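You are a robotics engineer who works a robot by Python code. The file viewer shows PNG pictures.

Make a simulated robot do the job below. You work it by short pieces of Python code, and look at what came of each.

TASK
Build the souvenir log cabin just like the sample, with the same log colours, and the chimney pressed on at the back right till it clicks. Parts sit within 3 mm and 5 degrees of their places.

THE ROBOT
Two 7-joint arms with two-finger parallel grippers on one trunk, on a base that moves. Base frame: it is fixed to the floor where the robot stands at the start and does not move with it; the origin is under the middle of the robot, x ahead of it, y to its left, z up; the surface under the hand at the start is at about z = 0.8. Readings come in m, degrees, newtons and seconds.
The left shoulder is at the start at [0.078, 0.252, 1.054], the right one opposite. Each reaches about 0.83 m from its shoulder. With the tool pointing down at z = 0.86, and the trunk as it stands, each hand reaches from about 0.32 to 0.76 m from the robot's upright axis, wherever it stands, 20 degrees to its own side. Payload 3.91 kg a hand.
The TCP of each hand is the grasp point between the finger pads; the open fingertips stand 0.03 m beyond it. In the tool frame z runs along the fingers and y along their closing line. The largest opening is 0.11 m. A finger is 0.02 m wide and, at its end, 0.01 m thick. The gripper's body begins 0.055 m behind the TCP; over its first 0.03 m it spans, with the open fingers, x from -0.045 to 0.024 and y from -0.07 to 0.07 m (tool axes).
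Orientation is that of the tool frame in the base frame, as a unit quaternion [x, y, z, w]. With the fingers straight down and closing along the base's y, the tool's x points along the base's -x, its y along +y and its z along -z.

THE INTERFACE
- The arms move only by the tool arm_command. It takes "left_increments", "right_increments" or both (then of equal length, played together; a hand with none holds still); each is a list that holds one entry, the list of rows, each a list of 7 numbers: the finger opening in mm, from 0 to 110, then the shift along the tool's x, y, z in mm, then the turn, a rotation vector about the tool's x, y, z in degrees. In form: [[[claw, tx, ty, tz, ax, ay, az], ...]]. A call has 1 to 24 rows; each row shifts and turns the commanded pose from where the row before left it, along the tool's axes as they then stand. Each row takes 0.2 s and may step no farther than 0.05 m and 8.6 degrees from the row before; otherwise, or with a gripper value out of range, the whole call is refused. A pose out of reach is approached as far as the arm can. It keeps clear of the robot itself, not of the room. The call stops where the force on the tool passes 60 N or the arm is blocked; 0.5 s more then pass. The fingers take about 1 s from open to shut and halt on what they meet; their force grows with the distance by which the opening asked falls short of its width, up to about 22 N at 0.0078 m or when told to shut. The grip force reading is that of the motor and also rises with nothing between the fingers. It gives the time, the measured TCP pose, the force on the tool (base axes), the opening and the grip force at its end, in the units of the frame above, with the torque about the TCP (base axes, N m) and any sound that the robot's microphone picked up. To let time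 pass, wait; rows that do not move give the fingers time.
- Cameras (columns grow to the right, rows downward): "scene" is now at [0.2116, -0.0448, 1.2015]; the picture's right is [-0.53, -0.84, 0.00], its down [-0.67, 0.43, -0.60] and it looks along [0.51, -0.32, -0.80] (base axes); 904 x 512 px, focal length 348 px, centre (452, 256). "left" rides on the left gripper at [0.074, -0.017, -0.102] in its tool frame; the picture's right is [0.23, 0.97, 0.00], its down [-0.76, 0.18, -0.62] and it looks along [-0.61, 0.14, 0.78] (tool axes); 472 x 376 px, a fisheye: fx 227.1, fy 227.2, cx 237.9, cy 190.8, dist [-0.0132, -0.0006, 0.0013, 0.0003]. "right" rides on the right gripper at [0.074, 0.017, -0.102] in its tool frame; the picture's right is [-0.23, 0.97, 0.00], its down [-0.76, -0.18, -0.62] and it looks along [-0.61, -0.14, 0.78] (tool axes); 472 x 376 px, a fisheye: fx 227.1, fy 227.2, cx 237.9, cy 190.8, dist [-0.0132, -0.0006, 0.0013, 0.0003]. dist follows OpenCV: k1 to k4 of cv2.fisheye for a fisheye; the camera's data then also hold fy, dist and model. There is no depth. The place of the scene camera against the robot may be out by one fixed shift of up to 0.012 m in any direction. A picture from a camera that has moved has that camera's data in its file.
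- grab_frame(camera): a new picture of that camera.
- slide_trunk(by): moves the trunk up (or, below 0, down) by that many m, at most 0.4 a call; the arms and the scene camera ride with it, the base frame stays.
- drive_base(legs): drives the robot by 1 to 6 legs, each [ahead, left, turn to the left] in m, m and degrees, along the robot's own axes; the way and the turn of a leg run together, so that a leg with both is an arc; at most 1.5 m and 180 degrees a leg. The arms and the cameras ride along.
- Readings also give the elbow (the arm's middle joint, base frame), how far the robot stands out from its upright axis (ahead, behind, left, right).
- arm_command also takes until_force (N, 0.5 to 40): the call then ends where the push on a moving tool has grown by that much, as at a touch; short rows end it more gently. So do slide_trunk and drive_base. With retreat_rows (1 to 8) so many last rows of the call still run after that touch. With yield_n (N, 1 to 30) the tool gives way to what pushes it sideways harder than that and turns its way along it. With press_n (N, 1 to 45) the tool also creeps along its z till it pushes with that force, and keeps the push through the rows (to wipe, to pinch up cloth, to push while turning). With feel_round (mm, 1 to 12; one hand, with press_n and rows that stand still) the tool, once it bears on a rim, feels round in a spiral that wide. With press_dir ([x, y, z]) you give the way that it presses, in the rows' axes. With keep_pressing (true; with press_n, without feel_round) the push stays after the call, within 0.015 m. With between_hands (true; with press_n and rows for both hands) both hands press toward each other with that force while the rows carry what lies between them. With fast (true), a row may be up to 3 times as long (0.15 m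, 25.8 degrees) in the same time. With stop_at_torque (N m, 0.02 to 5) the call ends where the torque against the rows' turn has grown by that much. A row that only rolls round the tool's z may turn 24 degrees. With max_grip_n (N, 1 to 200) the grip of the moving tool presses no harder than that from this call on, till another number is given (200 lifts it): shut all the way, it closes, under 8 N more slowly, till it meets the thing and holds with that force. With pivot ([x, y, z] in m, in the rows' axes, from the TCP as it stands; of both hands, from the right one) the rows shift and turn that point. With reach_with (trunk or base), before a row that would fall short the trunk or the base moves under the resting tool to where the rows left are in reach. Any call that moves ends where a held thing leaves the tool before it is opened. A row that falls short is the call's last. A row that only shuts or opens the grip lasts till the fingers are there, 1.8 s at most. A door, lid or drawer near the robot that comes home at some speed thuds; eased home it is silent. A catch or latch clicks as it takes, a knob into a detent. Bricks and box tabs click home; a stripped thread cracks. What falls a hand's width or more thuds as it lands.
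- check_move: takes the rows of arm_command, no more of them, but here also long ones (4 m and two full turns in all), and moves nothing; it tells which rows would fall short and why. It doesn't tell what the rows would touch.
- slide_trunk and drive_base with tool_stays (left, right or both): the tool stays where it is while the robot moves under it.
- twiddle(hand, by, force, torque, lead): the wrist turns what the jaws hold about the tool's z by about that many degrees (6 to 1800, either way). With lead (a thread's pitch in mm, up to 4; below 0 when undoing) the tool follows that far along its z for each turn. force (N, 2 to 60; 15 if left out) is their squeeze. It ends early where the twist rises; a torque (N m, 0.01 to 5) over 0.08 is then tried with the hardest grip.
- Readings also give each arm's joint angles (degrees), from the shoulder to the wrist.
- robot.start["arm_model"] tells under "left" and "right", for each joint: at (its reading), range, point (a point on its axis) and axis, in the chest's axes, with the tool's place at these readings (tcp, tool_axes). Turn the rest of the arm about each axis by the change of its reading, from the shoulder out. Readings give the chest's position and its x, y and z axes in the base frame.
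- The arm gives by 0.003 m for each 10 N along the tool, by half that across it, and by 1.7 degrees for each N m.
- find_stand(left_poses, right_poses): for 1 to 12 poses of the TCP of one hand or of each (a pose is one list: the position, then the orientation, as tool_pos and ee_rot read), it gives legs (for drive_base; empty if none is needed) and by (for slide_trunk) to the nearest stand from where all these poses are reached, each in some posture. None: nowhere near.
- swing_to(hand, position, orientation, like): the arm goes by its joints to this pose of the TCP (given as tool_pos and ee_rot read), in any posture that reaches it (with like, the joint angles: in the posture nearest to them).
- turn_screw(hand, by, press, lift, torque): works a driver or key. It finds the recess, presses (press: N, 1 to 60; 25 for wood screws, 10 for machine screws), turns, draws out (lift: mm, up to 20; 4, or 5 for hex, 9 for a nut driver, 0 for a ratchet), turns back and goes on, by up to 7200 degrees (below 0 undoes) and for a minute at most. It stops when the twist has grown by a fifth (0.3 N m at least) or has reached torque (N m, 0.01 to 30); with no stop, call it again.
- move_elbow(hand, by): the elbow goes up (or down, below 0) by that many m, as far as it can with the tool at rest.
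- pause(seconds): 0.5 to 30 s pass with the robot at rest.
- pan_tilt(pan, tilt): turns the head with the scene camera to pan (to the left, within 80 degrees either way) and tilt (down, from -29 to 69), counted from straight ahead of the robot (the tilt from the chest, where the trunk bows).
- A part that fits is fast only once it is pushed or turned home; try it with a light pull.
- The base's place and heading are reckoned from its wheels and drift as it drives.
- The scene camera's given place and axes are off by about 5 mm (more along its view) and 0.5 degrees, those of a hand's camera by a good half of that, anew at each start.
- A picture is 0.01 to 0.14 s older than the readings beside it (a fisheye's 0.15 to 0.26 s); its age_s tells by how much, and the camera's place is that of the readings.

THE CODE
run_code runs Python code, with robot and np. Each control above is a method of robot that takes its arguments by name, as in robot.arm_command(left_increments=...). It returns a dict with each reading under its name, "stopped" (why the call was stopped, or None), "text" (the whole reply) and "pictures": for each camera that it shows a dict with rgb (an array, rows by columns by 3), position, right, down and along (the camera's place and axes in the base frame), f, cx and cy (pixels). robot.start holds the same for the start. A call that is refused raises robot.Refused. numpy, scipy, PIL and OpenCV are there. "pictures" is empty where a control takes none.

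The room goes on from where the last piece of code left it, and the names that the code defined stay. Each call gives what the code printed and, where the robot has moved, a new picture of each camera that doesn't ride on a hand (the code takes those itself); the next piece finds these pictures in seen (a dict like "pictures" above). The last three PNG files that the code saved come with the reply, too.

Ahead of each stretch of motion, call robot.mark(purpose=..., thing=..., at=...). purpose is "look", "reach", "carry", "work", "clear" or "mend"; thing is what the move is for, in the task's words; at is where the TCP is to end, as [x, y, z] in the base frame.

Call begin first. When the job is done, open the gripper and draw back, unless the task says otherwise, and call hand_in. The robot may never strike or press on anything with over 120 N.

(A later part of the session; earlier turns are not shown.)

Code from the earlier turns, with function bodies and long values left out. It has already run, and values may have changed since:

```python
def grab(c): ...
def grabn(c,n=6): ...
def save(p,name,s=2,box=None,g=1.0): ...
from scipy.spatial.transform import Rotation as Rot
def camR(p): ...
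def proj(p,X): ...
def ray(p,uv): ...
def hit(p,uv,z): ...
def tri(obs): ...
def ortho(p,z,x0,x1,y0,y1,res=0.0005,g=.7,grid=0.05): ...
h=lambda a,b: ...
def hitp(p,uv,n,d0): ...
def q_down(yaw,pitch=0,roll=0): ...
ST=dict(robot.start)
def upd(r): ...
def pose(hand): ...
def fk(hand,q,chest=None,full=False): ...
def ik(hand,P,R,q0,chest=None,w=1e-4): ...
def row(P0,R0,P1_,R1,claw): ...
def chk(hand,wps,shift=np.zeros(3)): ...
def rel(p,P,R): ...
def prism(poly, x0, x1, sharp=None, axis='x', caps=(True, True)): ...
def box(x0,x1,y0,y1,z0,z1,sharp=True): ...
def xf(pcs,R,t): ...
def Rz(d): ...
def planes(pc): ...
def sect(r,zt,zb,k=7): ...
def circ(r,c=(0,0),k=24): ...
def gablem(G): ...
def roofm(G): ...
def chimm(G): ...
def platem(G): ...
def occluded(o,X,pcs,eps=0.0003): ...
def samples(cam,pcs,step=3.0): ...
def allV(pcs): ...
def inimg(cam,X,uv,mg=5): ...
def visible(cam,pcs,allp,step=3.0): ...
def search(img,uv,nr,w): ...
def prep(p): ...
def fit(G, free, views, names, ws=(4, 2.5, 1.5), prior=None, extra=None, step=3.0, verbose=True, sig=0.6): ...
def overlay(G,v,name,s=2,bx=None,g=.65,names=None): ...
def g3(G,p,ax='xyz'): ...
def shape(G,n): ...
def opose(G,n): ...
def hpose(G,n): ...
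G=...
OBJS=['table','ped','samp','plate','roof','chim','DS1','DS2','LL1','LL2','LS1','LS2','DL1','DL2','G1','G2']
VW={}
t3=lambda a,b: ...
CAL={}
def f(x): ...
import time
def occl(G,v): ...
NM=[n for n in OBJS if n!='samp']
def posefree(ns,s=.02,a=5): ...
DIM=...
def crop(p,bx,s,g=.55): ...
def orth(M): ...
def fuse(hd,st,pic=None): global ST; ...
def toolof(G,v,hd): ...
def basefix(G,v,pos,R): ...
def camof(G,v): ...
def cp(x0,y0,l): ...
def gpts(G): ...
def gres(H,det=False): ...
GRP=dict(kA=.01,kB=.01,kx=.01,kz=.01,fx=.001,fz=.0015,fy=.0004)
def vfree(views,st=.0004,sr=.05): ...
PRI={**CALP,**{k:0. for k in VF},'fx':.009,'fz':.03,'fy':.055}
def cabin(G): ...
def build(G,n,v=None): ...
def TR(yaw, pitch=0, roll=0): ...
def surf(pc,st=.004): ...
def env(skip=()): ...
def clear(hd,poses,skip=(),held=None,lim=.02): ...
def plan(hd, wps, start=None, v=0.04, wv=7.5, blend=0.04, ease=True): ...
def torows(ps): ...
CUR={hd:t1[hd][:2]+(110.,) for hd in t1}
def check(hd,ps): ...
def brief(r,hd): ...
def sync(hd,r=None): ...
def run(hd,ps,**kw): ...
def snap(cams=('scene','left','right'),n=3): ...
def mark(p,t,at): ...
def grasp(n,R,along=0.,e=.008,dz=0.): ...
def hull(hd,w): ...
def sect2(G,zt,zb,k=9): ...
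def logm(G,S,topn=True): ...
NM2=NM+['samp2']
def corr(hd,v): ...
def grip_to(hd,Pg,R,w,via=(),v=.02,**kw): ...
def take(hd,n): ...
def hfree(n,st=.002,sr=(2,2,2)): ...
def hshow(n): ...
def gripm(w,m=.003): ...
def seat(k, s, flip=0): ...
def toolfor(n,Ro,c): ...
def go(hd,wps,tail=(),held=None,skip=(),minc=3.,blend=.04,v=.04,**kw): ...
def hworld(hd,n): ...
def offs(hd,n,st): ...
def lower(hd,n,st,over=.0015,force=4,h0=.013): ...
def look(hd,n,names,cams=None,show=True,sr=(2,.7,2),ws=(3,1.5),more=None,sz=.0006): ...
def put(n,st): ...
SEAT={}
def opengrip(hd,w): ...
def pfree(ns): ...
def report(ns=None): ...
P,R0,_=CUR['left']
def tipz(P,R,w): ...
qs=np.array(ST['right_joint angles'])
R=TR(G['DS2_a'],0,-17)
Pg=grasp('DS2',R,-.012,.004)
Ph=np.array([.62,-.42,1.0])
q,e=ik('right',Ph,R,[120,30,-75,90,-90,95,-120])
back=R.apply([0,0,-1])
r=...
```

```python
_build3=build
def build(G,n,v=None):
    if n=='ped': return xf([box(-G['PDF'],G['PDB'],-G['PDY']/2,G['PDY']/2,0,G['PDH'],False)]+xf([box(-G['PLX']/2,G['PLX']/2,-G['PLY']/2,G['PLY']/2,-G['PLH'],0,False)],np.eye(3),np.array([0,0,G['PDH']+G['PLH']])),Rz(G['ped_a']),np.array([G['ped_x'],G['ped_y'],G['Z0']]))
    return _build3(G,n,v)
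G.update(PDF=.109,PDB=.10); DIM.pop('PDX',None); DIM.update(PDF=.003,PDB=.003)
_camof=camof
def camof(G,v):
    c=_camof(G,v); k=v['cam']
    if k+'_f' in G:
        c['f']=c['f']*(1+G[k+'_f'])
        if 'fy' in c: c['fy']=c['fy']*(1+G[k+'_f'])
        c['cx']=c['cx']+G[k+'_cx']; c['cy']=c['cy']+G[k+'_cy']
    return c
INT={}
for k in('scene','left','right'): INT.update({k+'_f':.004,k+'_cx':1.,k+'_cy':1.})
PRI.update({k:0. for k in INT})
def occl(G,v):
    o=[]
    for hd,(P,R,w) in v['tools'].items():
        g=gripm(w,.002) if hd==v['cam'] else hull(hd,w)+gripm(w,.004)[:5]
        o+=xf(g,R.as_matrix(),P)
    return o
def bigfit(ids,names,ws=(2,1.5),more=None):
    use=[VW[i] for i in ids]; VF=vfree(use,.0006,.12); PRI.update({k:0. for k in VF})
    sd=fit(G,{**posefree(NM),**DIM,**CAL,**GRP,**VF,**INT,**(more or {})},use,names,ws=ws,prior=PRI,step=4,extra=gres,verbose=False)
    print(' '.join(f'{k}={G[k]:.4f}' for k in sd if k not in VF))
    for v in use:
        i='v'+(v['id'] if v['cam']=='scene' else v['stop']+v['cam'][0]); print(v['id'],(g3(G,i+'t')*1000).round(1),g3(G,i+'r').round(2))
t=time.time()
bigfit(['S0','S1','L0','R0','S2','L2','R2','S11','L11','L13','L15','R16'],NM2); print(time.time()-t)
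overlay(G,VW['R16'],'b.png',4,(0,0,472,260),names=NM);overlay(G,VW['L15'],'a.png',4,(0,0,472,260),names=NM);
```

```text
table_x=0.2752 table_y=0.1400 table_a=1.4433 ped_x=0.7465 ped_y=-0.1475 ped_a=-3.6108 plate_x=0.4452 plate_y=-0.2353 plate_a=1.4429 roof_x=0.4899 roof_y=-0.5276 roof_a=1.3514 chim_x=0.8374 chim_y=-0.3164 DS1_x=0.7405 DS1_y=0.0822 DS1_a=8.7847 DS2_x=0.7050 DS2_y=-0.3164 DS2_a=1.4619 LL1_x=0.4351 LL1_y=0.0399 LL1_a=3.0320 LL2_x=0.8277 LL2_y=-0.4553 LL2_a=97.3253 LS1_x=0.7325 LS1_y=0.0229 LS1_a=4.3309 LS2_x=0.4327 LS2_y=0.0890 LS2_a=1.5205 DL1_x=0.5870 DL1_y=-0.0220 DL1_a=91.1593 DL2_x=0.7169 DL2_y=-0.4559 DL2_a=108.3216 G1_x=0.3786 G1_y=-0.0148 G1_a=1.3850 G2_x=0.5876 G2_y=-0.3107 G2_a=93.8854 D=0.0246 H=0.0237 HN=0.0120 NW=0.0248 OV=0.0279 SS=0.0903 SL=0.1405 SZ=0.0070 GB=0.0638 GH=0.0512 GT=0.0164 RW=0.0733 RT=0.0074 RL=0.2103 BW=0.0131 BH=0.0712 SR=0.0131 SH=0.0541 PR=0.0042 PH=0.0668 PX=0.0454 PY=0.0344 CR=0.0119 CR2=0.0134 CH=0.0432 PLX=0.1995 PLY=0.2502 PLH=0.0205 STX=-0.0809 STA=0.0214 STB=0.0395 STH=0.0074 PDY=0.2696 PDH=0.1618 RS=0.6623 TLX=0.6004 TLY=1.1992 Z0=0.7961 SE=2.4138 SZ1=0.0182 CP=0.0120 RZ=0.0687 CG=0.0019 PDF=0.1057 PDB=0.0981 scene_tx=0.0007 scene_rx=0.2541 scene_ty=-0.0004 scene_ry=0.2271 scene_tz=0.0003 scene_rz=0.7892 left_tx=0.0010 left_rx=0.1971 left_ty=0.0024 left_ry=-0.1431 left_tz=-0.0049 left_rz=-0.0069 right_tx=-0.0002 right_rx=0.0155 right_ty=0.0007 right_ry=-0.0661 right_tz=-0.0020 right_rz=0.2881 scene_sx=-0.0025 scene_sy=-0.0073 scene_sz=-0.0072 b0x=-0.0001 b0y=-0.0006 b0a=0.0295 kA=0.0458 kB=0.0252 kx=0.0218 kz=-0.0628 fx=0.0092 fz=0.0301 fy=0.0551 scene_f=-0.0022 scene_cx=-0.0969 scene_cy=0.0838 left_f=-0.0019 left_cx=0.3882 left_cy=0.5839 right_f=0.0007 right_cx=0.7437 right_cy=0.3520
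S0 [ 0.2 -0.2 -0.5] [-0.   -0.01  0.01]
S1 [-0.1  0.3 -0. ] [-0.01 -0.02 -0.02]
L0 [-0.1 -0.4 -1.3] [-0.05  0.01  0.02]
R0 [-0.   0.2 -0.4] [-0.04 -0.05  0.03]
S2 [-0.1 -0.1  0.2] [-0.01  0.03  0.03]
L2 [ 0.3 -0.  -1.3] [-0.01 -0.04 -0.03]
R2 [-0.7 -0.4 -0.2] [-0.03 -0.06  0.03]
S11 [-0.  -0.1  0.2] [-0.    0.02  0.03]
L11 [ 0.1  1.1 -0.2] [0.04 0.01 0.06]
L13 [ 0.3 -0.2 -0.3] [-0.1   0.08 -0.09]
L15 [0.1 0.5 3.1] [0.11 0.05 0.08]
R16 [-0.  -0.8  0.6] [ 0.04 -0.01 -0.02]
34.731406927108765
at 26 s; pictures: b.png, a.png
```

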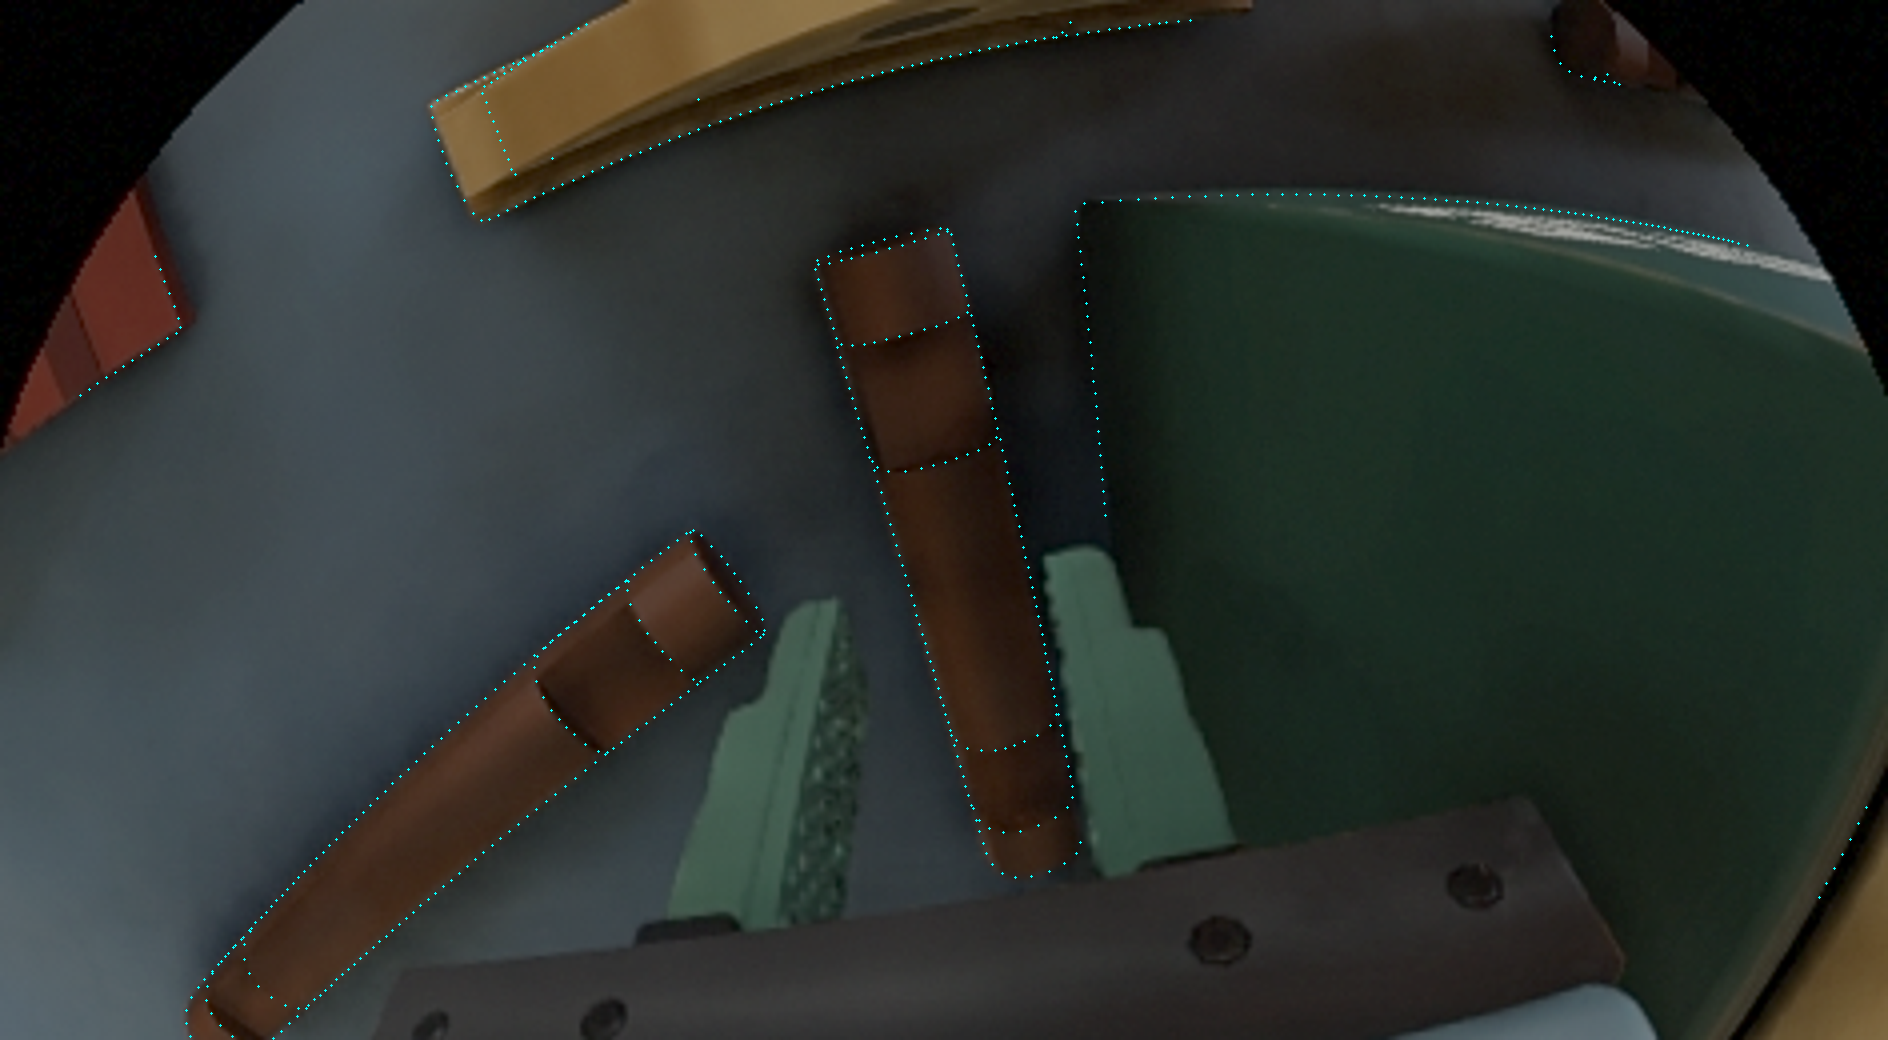

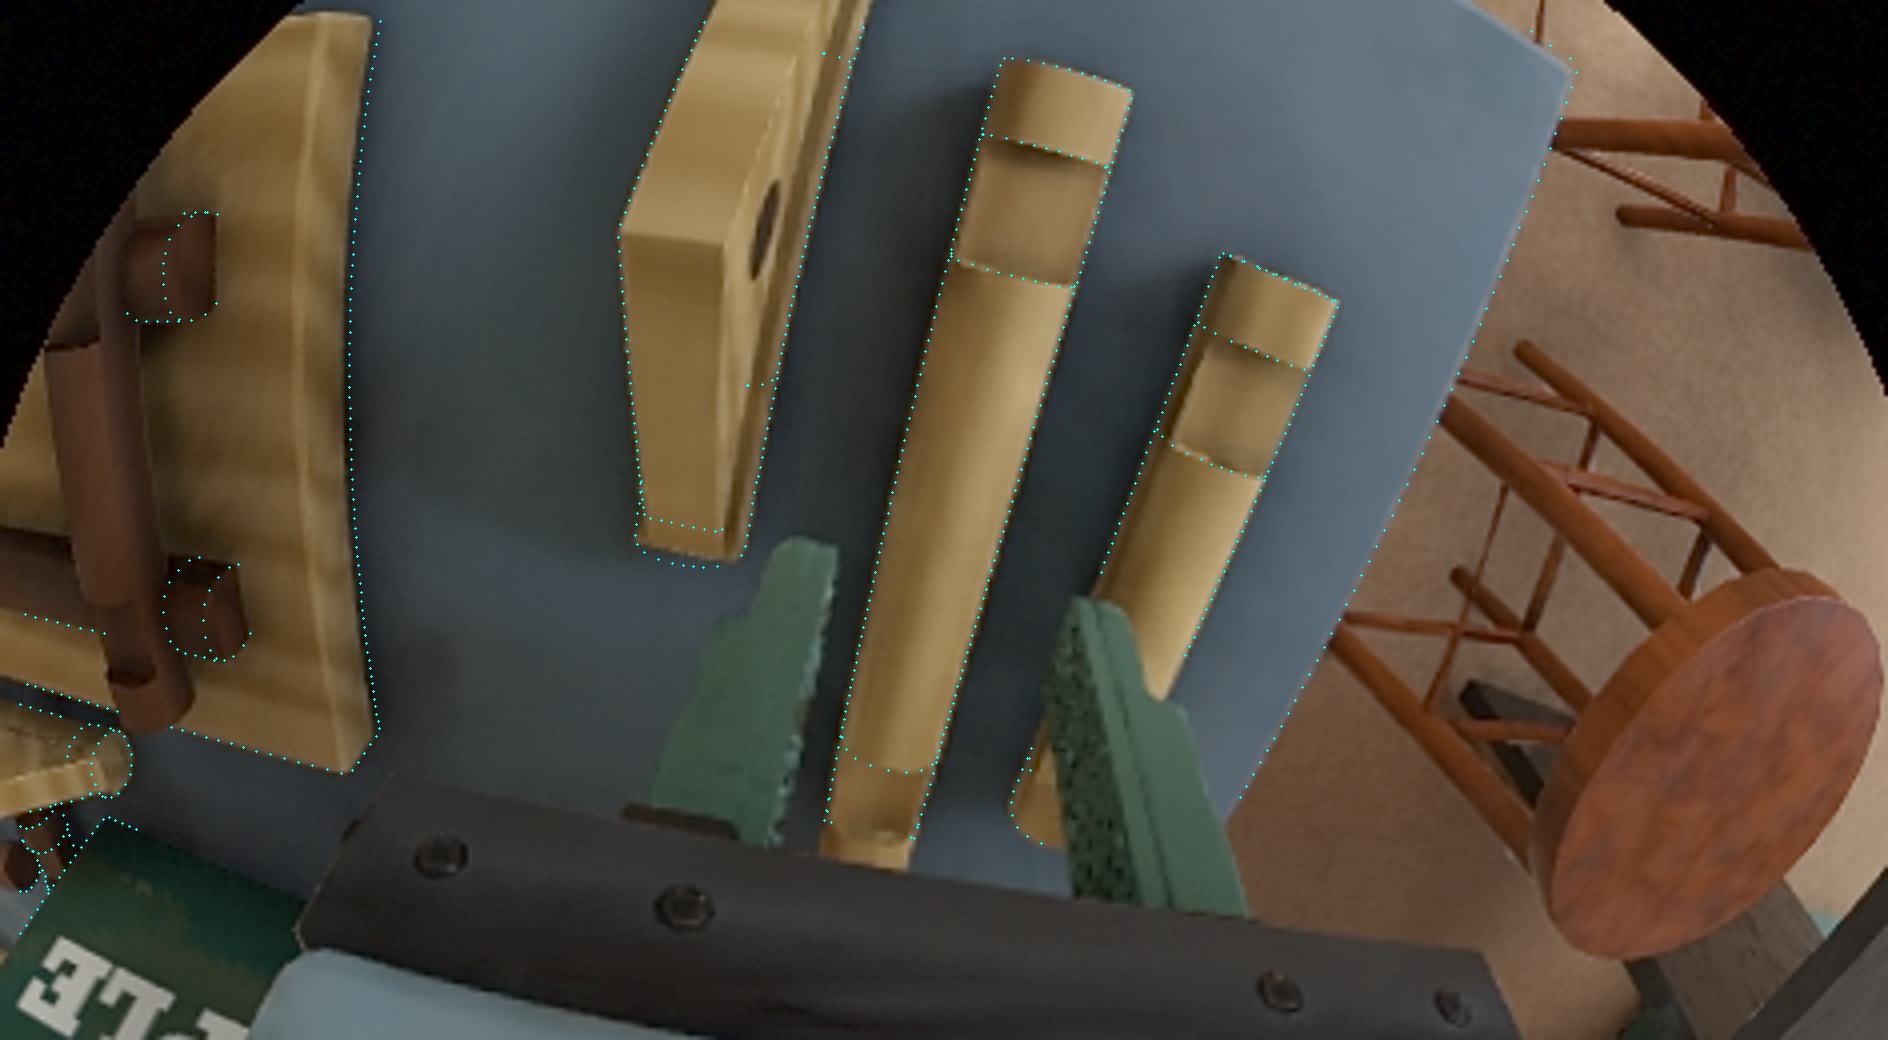

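```python
print(ST['left_tool_pos'],ST['left_joint angles'],VW['L15']['pic']['position'],VW['L15']['pic']['age_s'])
time.sleep(.4)
print(sync('left'),sync('right'))
vs=look('left',None,['plate','DS1p','LL1','LS2','G1','table'],show=False); print(vs[0]['pic']['position'],vs[0]['pic']['age_s'],CUR['left'][0])
a=vs[0]['pic']['rgb'].astype(int)-VW['L15']['pic']['rgb']
vs=look('right',None,['DS2','DL2','LL2','G2','table','chim'],more=posefree(['DS2'],.001,.5))
b=vs[0]['pic']['rgb'].astype(int)-VW['R16']['pic']['rgb']
save(np.clip(128+3*np.concatenate([a,b],1),0,255).astype(np.uint8),'a.png',2)
```

```text
[0.4335, 0.0412, 0.8759] [123.9, 68.9, -88.7, 139.9, 92.0, -91.2, 74.0] [0.3596 0.0176 0.978 ] 0.239
[[ 0.4053  0.332  -0.3721]
 [ 0.6047  1.6345  0.0861]
 [-0.3313 -0.5562  0.1438]] [[-1.6108  0.4675 -0.7642]
 [-0.4744 -0.6711  0.7407]
 [ 0.8345 -0.04    0.1545]]
views ['L17']
med|res| {'L17': (847, 0.27)}
v17ltx=0.0003(0.0001) v17lrx=0.4898(0.0486) v17lty=-0.0005(0.0001) v17lry=0.1061(0.0864) v17ltz=-0.0017(0.0001) v17lrz=0.2045(0.0288)
[0.3596 0.0176 0.9783] 0.208 [0.4332 0.0391 0.8741]
views ['R18']
med|res| {'R18': (598, 0.19)}
v18rtx=-0.0001(0.0002) v18rrx=-0.0028(0.0880) v18rty=-0.0009(0.0001) v18rry=-0.0136(0.1234) v18rtz=0.0003(0.0002) v18rrz=0.0446(0.0363) DS2_x=0.7048(0.0002) DS2_y=-0.3169(0.0001) DS2_a=1.4143(0.1313)
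at 26 s; pictures: b.png, a.png
```

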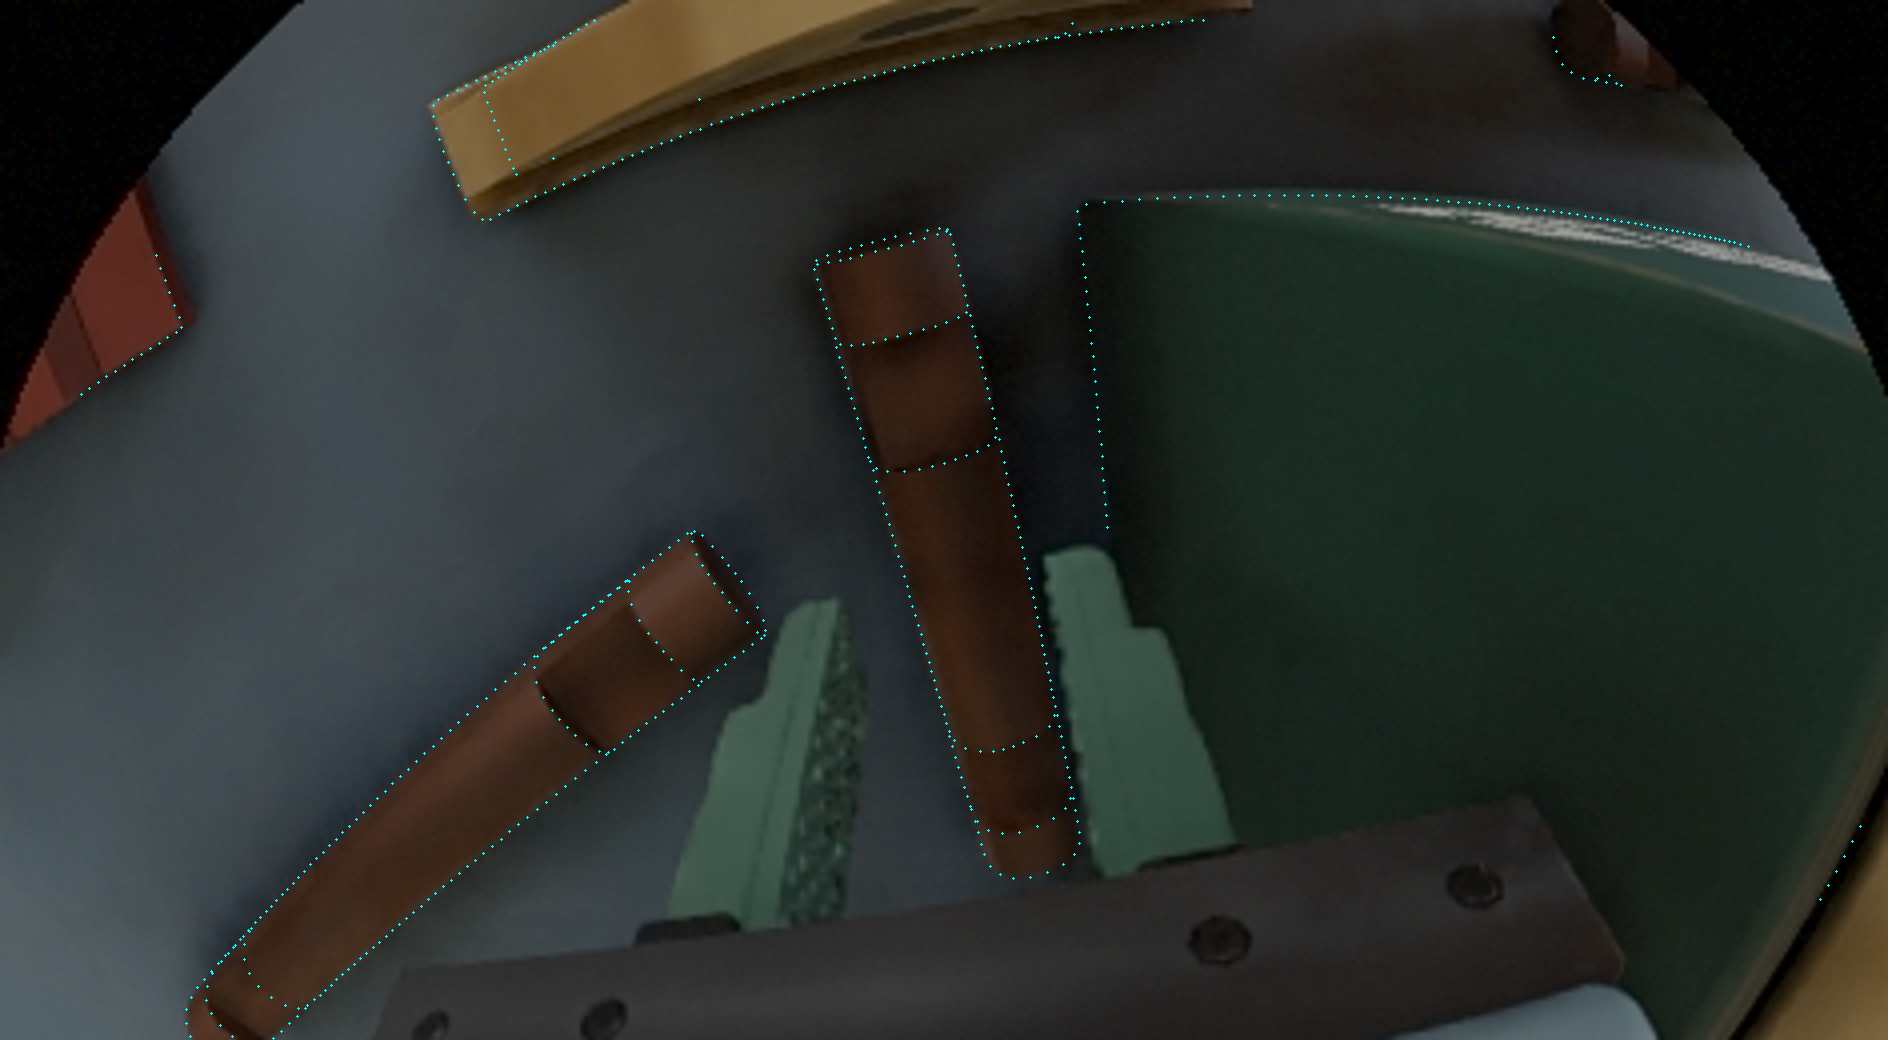

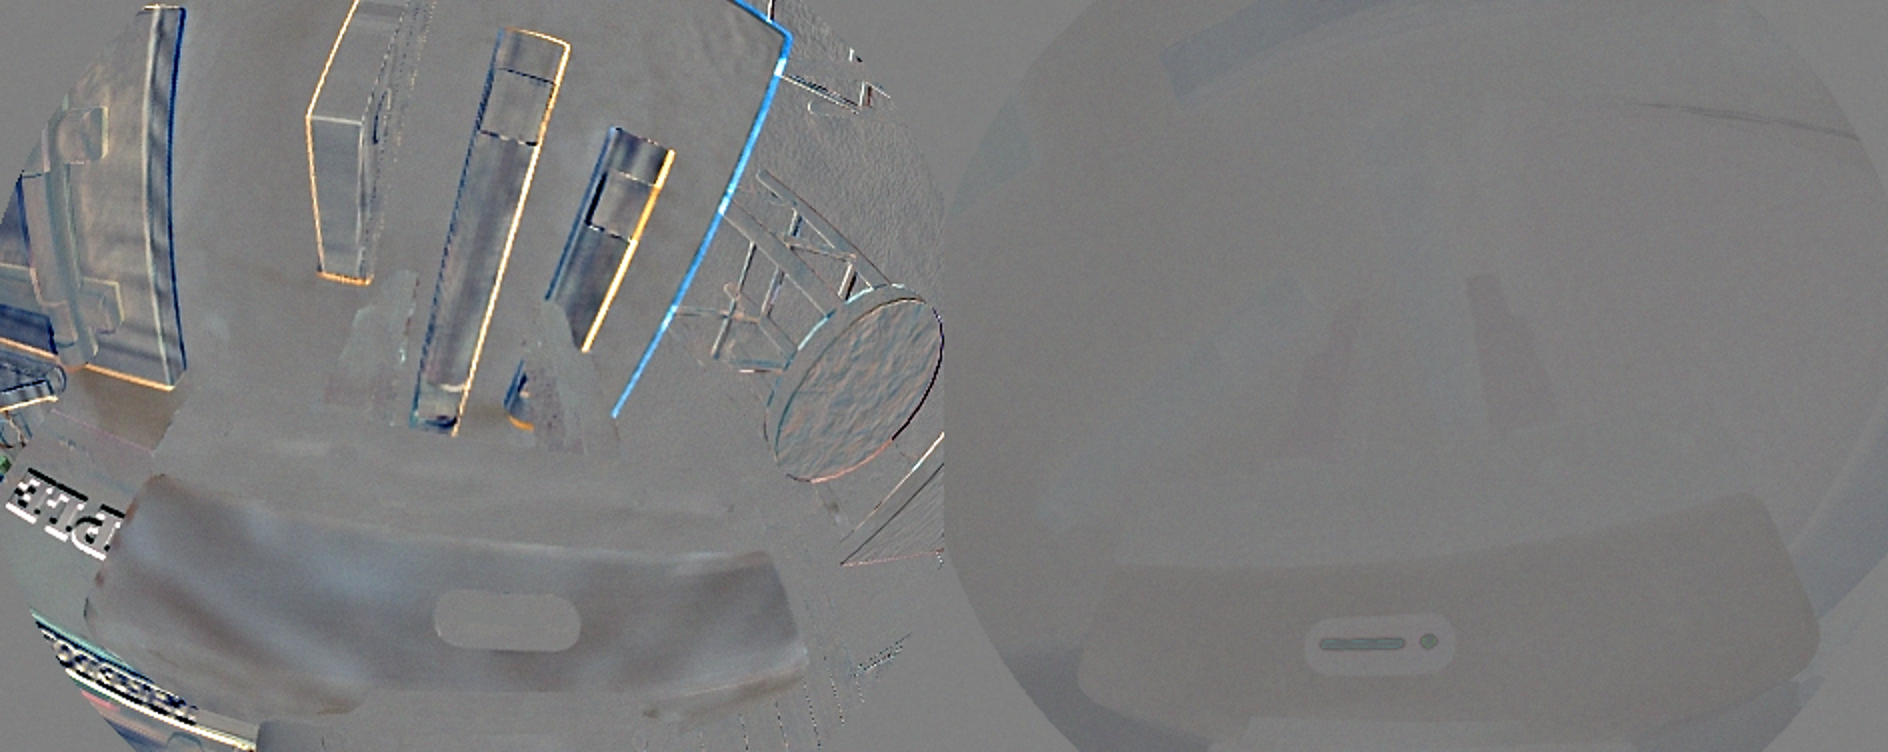

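```python
r=upd(robot.pause(seconds=0.5)); print(sync('right').round(1))
vs=snap(('scene','right'))
STALE={'L11','L13','L15','R16','R18'}
_vfree=vfree
def vfree(views,st=.0004,sr=.05):
    d={}
    for v in views: d.update(_vfree([v],.004 if v['id'] in STALE else st,sr))
    return d
INT={k:s*.3 for k,s in INT.items()}
VW['L12']['objs']=[n if n!='hDS1' else 'DS1' for n in VW['L12']['objs']]
bigfit(['S0','S1','L0','R0','S2','L2','R2','S11','L11','L12','L14','L17',vs[1]['id']],NM2,ws=(3,2,1.5))
overlay(G,vs[1],'b.png',4,(0,0,472,260),names=NM); vR=vs[1]
```

```text
[[-1.3 -0.1 -0.9]
 [-0.6 -0.4  0.8]
 [ 0.7  0.2  0.2]]
views ['S19', 'R19']
table_x=0.2757 table_y=0.1400 table_a=1.4353 ped_x=0.7465 ped_y=-0.1474 ped_a=-3.5905 plate_x=0.4455 plate_y=-0.2350 plate_a=1.4290 roof_x=0.4901 roof_y=-0.5271 roof_a=1.3291 chim_x=0.8374 chim_y=-0.3162 DS1_x=0.7406 DS1_y=0.0821 DS1_a=8.7755 DS2_x=0.7048 DS2_y=-0.3162 DS2_a=1.4868 LL1_x=0.4353 LL1_y=0.0399 LL1_a=2.9999 LL2_x=0.8276 LL2_y=-0.4548 LL2_a=97.3323 LS1_x=0.7327 LS1_y=0.0230 LS1_a=4.3354 LS2_x=0.4330 LS2_y=0.0890 LS2_a=1.4932 DL1_x=0.5871 DL1_y=-0.0219 DL1_a=91.1456 DL2_x=0.7169 DL2_y=-0.4554 DL2_a=108.4155 G1_x=0.3789 G1_y=-0.0147 G1_a=1.3104 G2_x=0.5875 G2_y=-0.3104 G2_a=93.9532 D=0.0245 H=0.0238 HN=0.0121 NW=0.0248 OV=0.0279 SS=0.0902 SL=0.1404 SZ=0.0069 GB=0.0638 GH=0.0511 GT=0.0164 RW=0.0732 RT=0.0073 RL=0.2102 BW=0.0132 BH=0.0711 SR=0.0131 SH=0.0540 PR=0.0042 PH=0.0666 PX=0.0454 PY=0.0343 CR=0.0119 CR2=0.0134 CH=0.0432 PLX=0.1993 PLY=0.2500 PLH=0.0205 STX=-0.0809 STA=0.0213 STB=0.0394 STH=0.0074 PDY=0.2697 PDH=0.1617 RS=0.6623 TLX=0.6000 TLY=1.1980 Z0=0.7967 SE=2.3894 SZ1=0.0182 CP=0.0120 RZ=0.0686 CG=0.0020 PDF=0.1049 PDB=0.0977 scene_tx=0.0011 scene_rx=0.2466 scene_ty=-0.0008 scene_ry=0.2367 scene_tz=0.0001 scene_rz=0.7771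 left_tx=0.0010 left_rx=0.1467 left_ty=0.0018 left_ry=-0.0479 left_tz=-0.0042 left_rz=0.0125 right_tx=-0.0004 right_rx=0.0528 right_ty=0.0000 right_ry=-0.0340 right_tz=-0.0012 right_rz=0.3113 scene_sx=-0.0026 scene_sy=-0.0068 scene_sz=-0.0072 b0x=0.0001 b0y=-0.0006 b0a=0.0138 kA=0.0458 kB=0.0252 kx=0.0219 kz=-0.0619 fx=0.0092 fz=0.0310 fy=0.0551 scene_f=-0.0017 scene_cx=-0.0531 scene_cy=0.1530 left_f=-0.0016 left_cx=0.0893 left_cy=0.3237 right_f=-0.0007 right_cx=0.2372 right_cy=0.3382
S0 [ 0.2 -0.2 -0.4] [-0.   -0.01  0.02]
S1 [-0.1  0.2 -0.1] [-0.01 -0.02 -0.01]
L0 [-0.1 -0.2 -0. ] [-0.02  0.02  0.02]
R0 [ 0.1  0.2 -0.2] [-0.07 -0.07 -0.03]
S2 [-0.  -0.   0.2] [-0.01  0.02  0.02]
L2 [ 0.5  0.2 -0. ] [ 0.02 -0.02 -0.02]
R2 [-0.4 -0.2  0. ] [-0.07 -0.08 -0.07]
S11 [-0.  -0.1  0.2] [-0.    0.02  0.02]
L11 [0.3 1.1 1. ] [0.03 0.01 0.07]
L12 [0.3 0.1 0.2] [-0.07  0.01  0.03]
L14 [-0.3  0.  -0.4] [-0.11  0.06 -0.11]
L17 [ 0.4 -0.1  0.4] [0.1  0.02 0.07]
R19 [-0.4  0.   0.1] [ 0.07 -0.02  0.18]
at 26 s; pictures: scene, b.png
```

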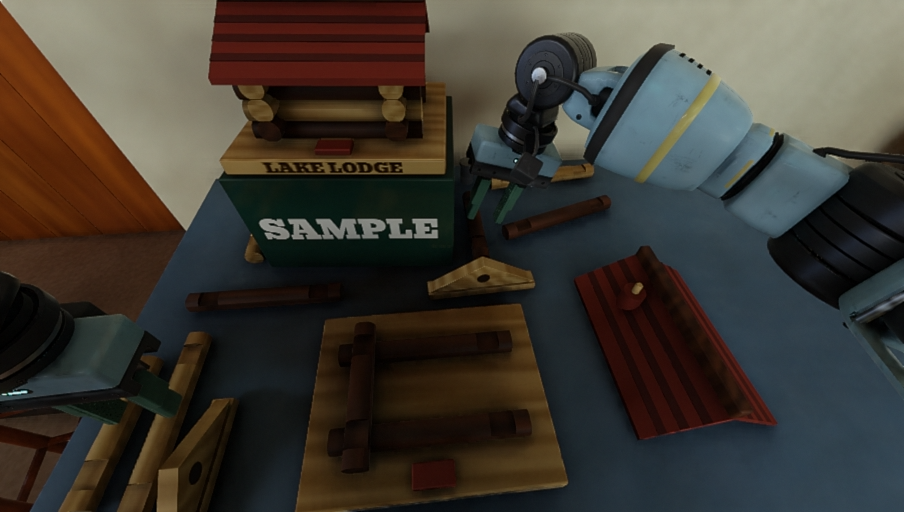

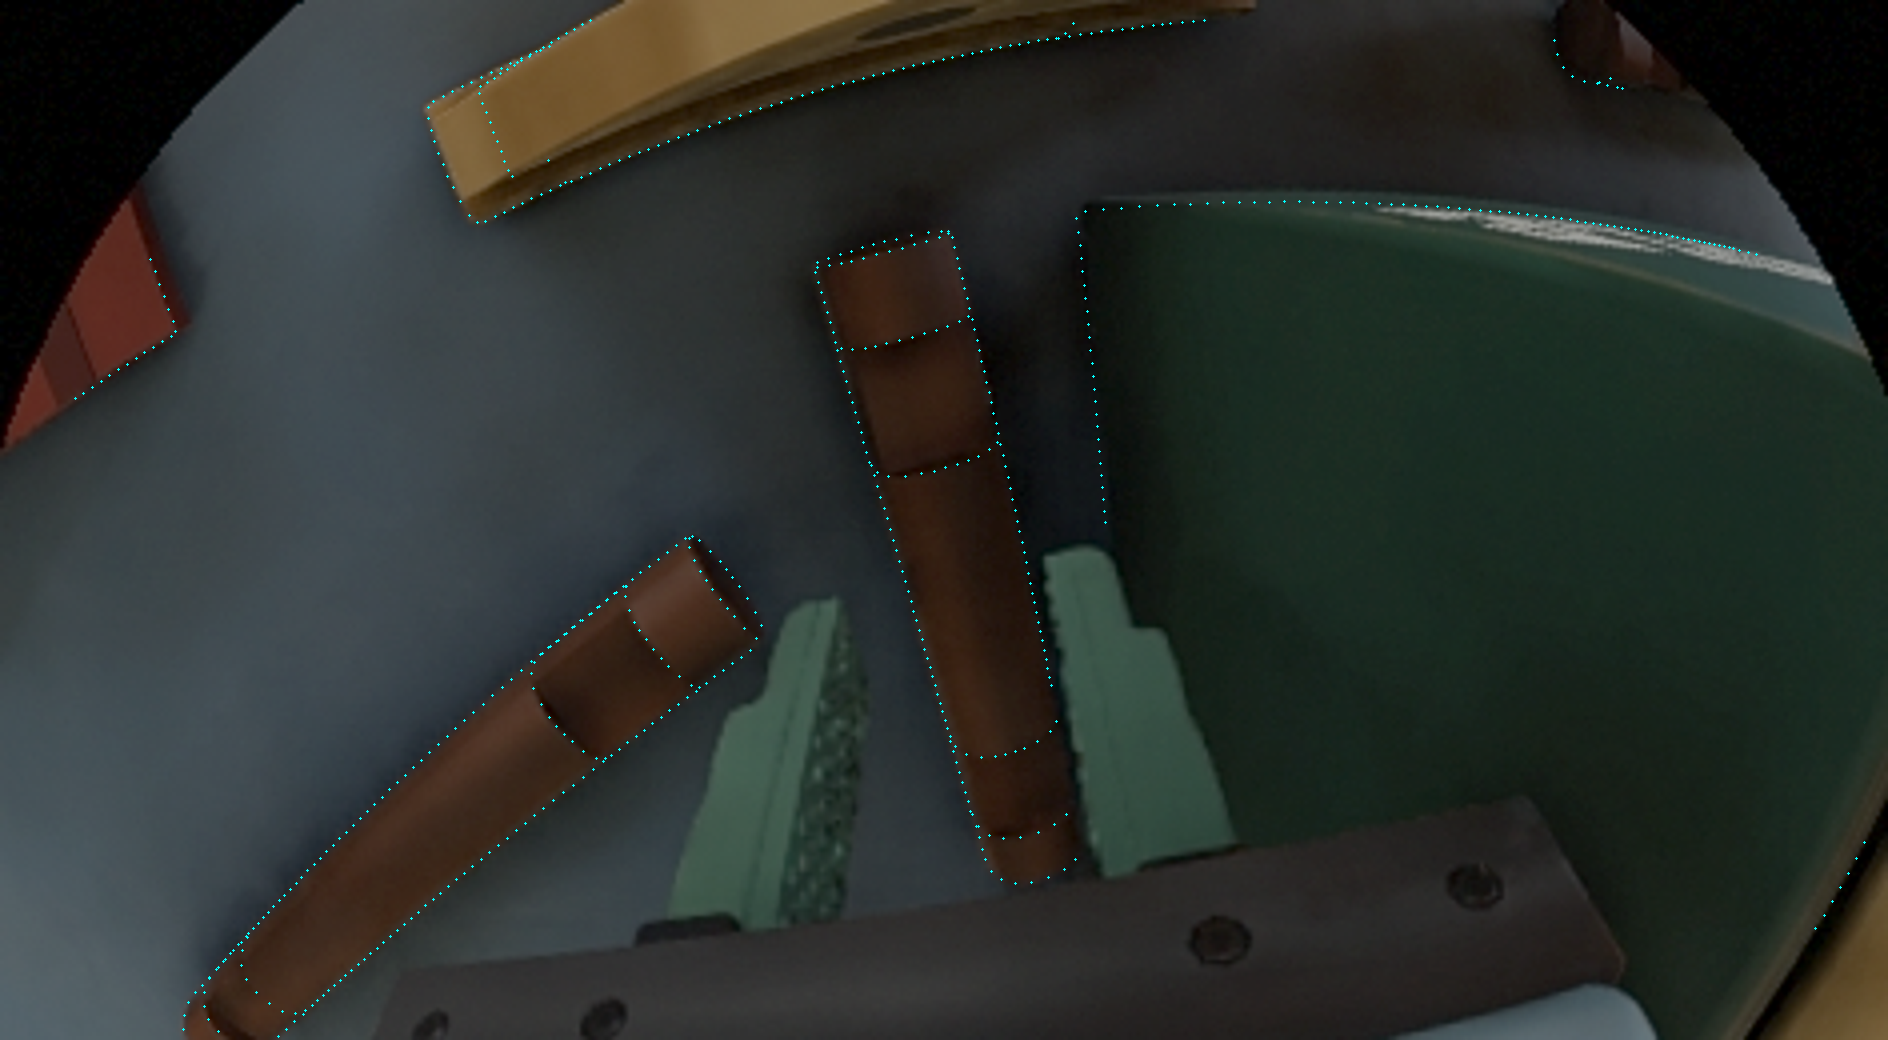

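```python
def go(hd,wps,tail=(),held=None,skip=(),minc=3.,blend=.04,v=.04,settle=True,**kw):
    ps=plan(hd,wps,blend=blend,v=v); wd=ST[hd+'_gripper_width']*1000
    cl=clear(hd,[(p,r,max(c,wd) if held else c) for p,r,c in ps[1:]],skip=skip,held=held,lim=.03); ck=check(hd,ps+list(tail)); print(len(ps)-1,cl,ck)
    if not ck.startswith('every row') or any(c[0]<minc for c in cl.values()): print('NOT RUN'); return None
    return run(hd,ps+([ps[-1]] if settle else []),**kw)
corr('right',vR)
R=TR(G['DS2_a'],0,-17); Pg=grasp('DS2',R,-.012,.0038)
r=run('right',plan('right',[(Pg,R,34)],v=.012),until_force=5)
if np.linalg.norm(CUR['right'][0]-Pg)<.003:
    opengrip('right',0); sync('right'); take('right','DS2')
    vs=look('right','DS2',['DL2','G2','LL2'],sr=(15,1,2),sz=.002)
    save(vs[0]['pic'],'a.png',8,(150,30,330,230),.5)
```

```text
t 28.7 stop stopped in row 5 (right hand): the force on the tool changed by as much as was asked; the commanded pose now lies on the row's line, as far along as the tool got pos [0.6927, -0.3246, 0.837] F [0.2, -0.6, 0.1] M [0.01, 0.01, -0.02] w 0.0337 g 0.1 q [109.2, 23.4, -73.6, 74.3, -93.5, 84.5, -132.8] chest [0.1406, -0.2318, 1.0648] right joints allow a turn about the tool's z of: [300.0, -30.0] stopped in row 5 (right hand): the force on the tool changed by as much as was asked; the commanded pose now lies on the row's line, as far along as the tool got
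   err mm [0.4 0.1 2.2] deg [-0.17 -0.07 -0.23] spread [[-1.2, -0.3, -0.3], [-0.7, -0.4, 0.7], [0.7, 0.3, -0.1]]
t 29.3 stop None pos [0.6927, -0.3246, 0.8371] F [0.4, 0.4, 0.6] M [-0.02, 0.02, 0.0] w 0.024 g 22.0 q [109.2, 23.4, -73.6, 74.3, -93.5, 84.5, -132.8] chest [0.1407, -0.2317, 1.0648] right joints allow a turn about the tool's z of: [300.0, -30.0]
views ['R20']
med|res| {'R20': (522, 0.13)}
v20rtx=-0.0003(0.0001) v20rrx=0.0717(0.0924) v20rty=-0.0010(0.0001) v20rry=0.0337(0.1272) v20rtz=0.0003(0.0002) v20rrz=0.0620(0.0384) hDS2_tx=-0.0001(0.0002) hDS2_ty=0.0004(0.0002) hDS2_tz=-0.0001(0.0009) hDS2_rx=-0.2660(5.1067) hDS2_ry=0.0534(0.6301) hDS2_rz=-0.1390(0.1732)
in hand mm [-11.52  -0.32  28.72] axes x [-1.     0.001  0.002] z [-0.002  0.295 -0.956]
at 29 s; pictures: scene, b.png, a.png
```

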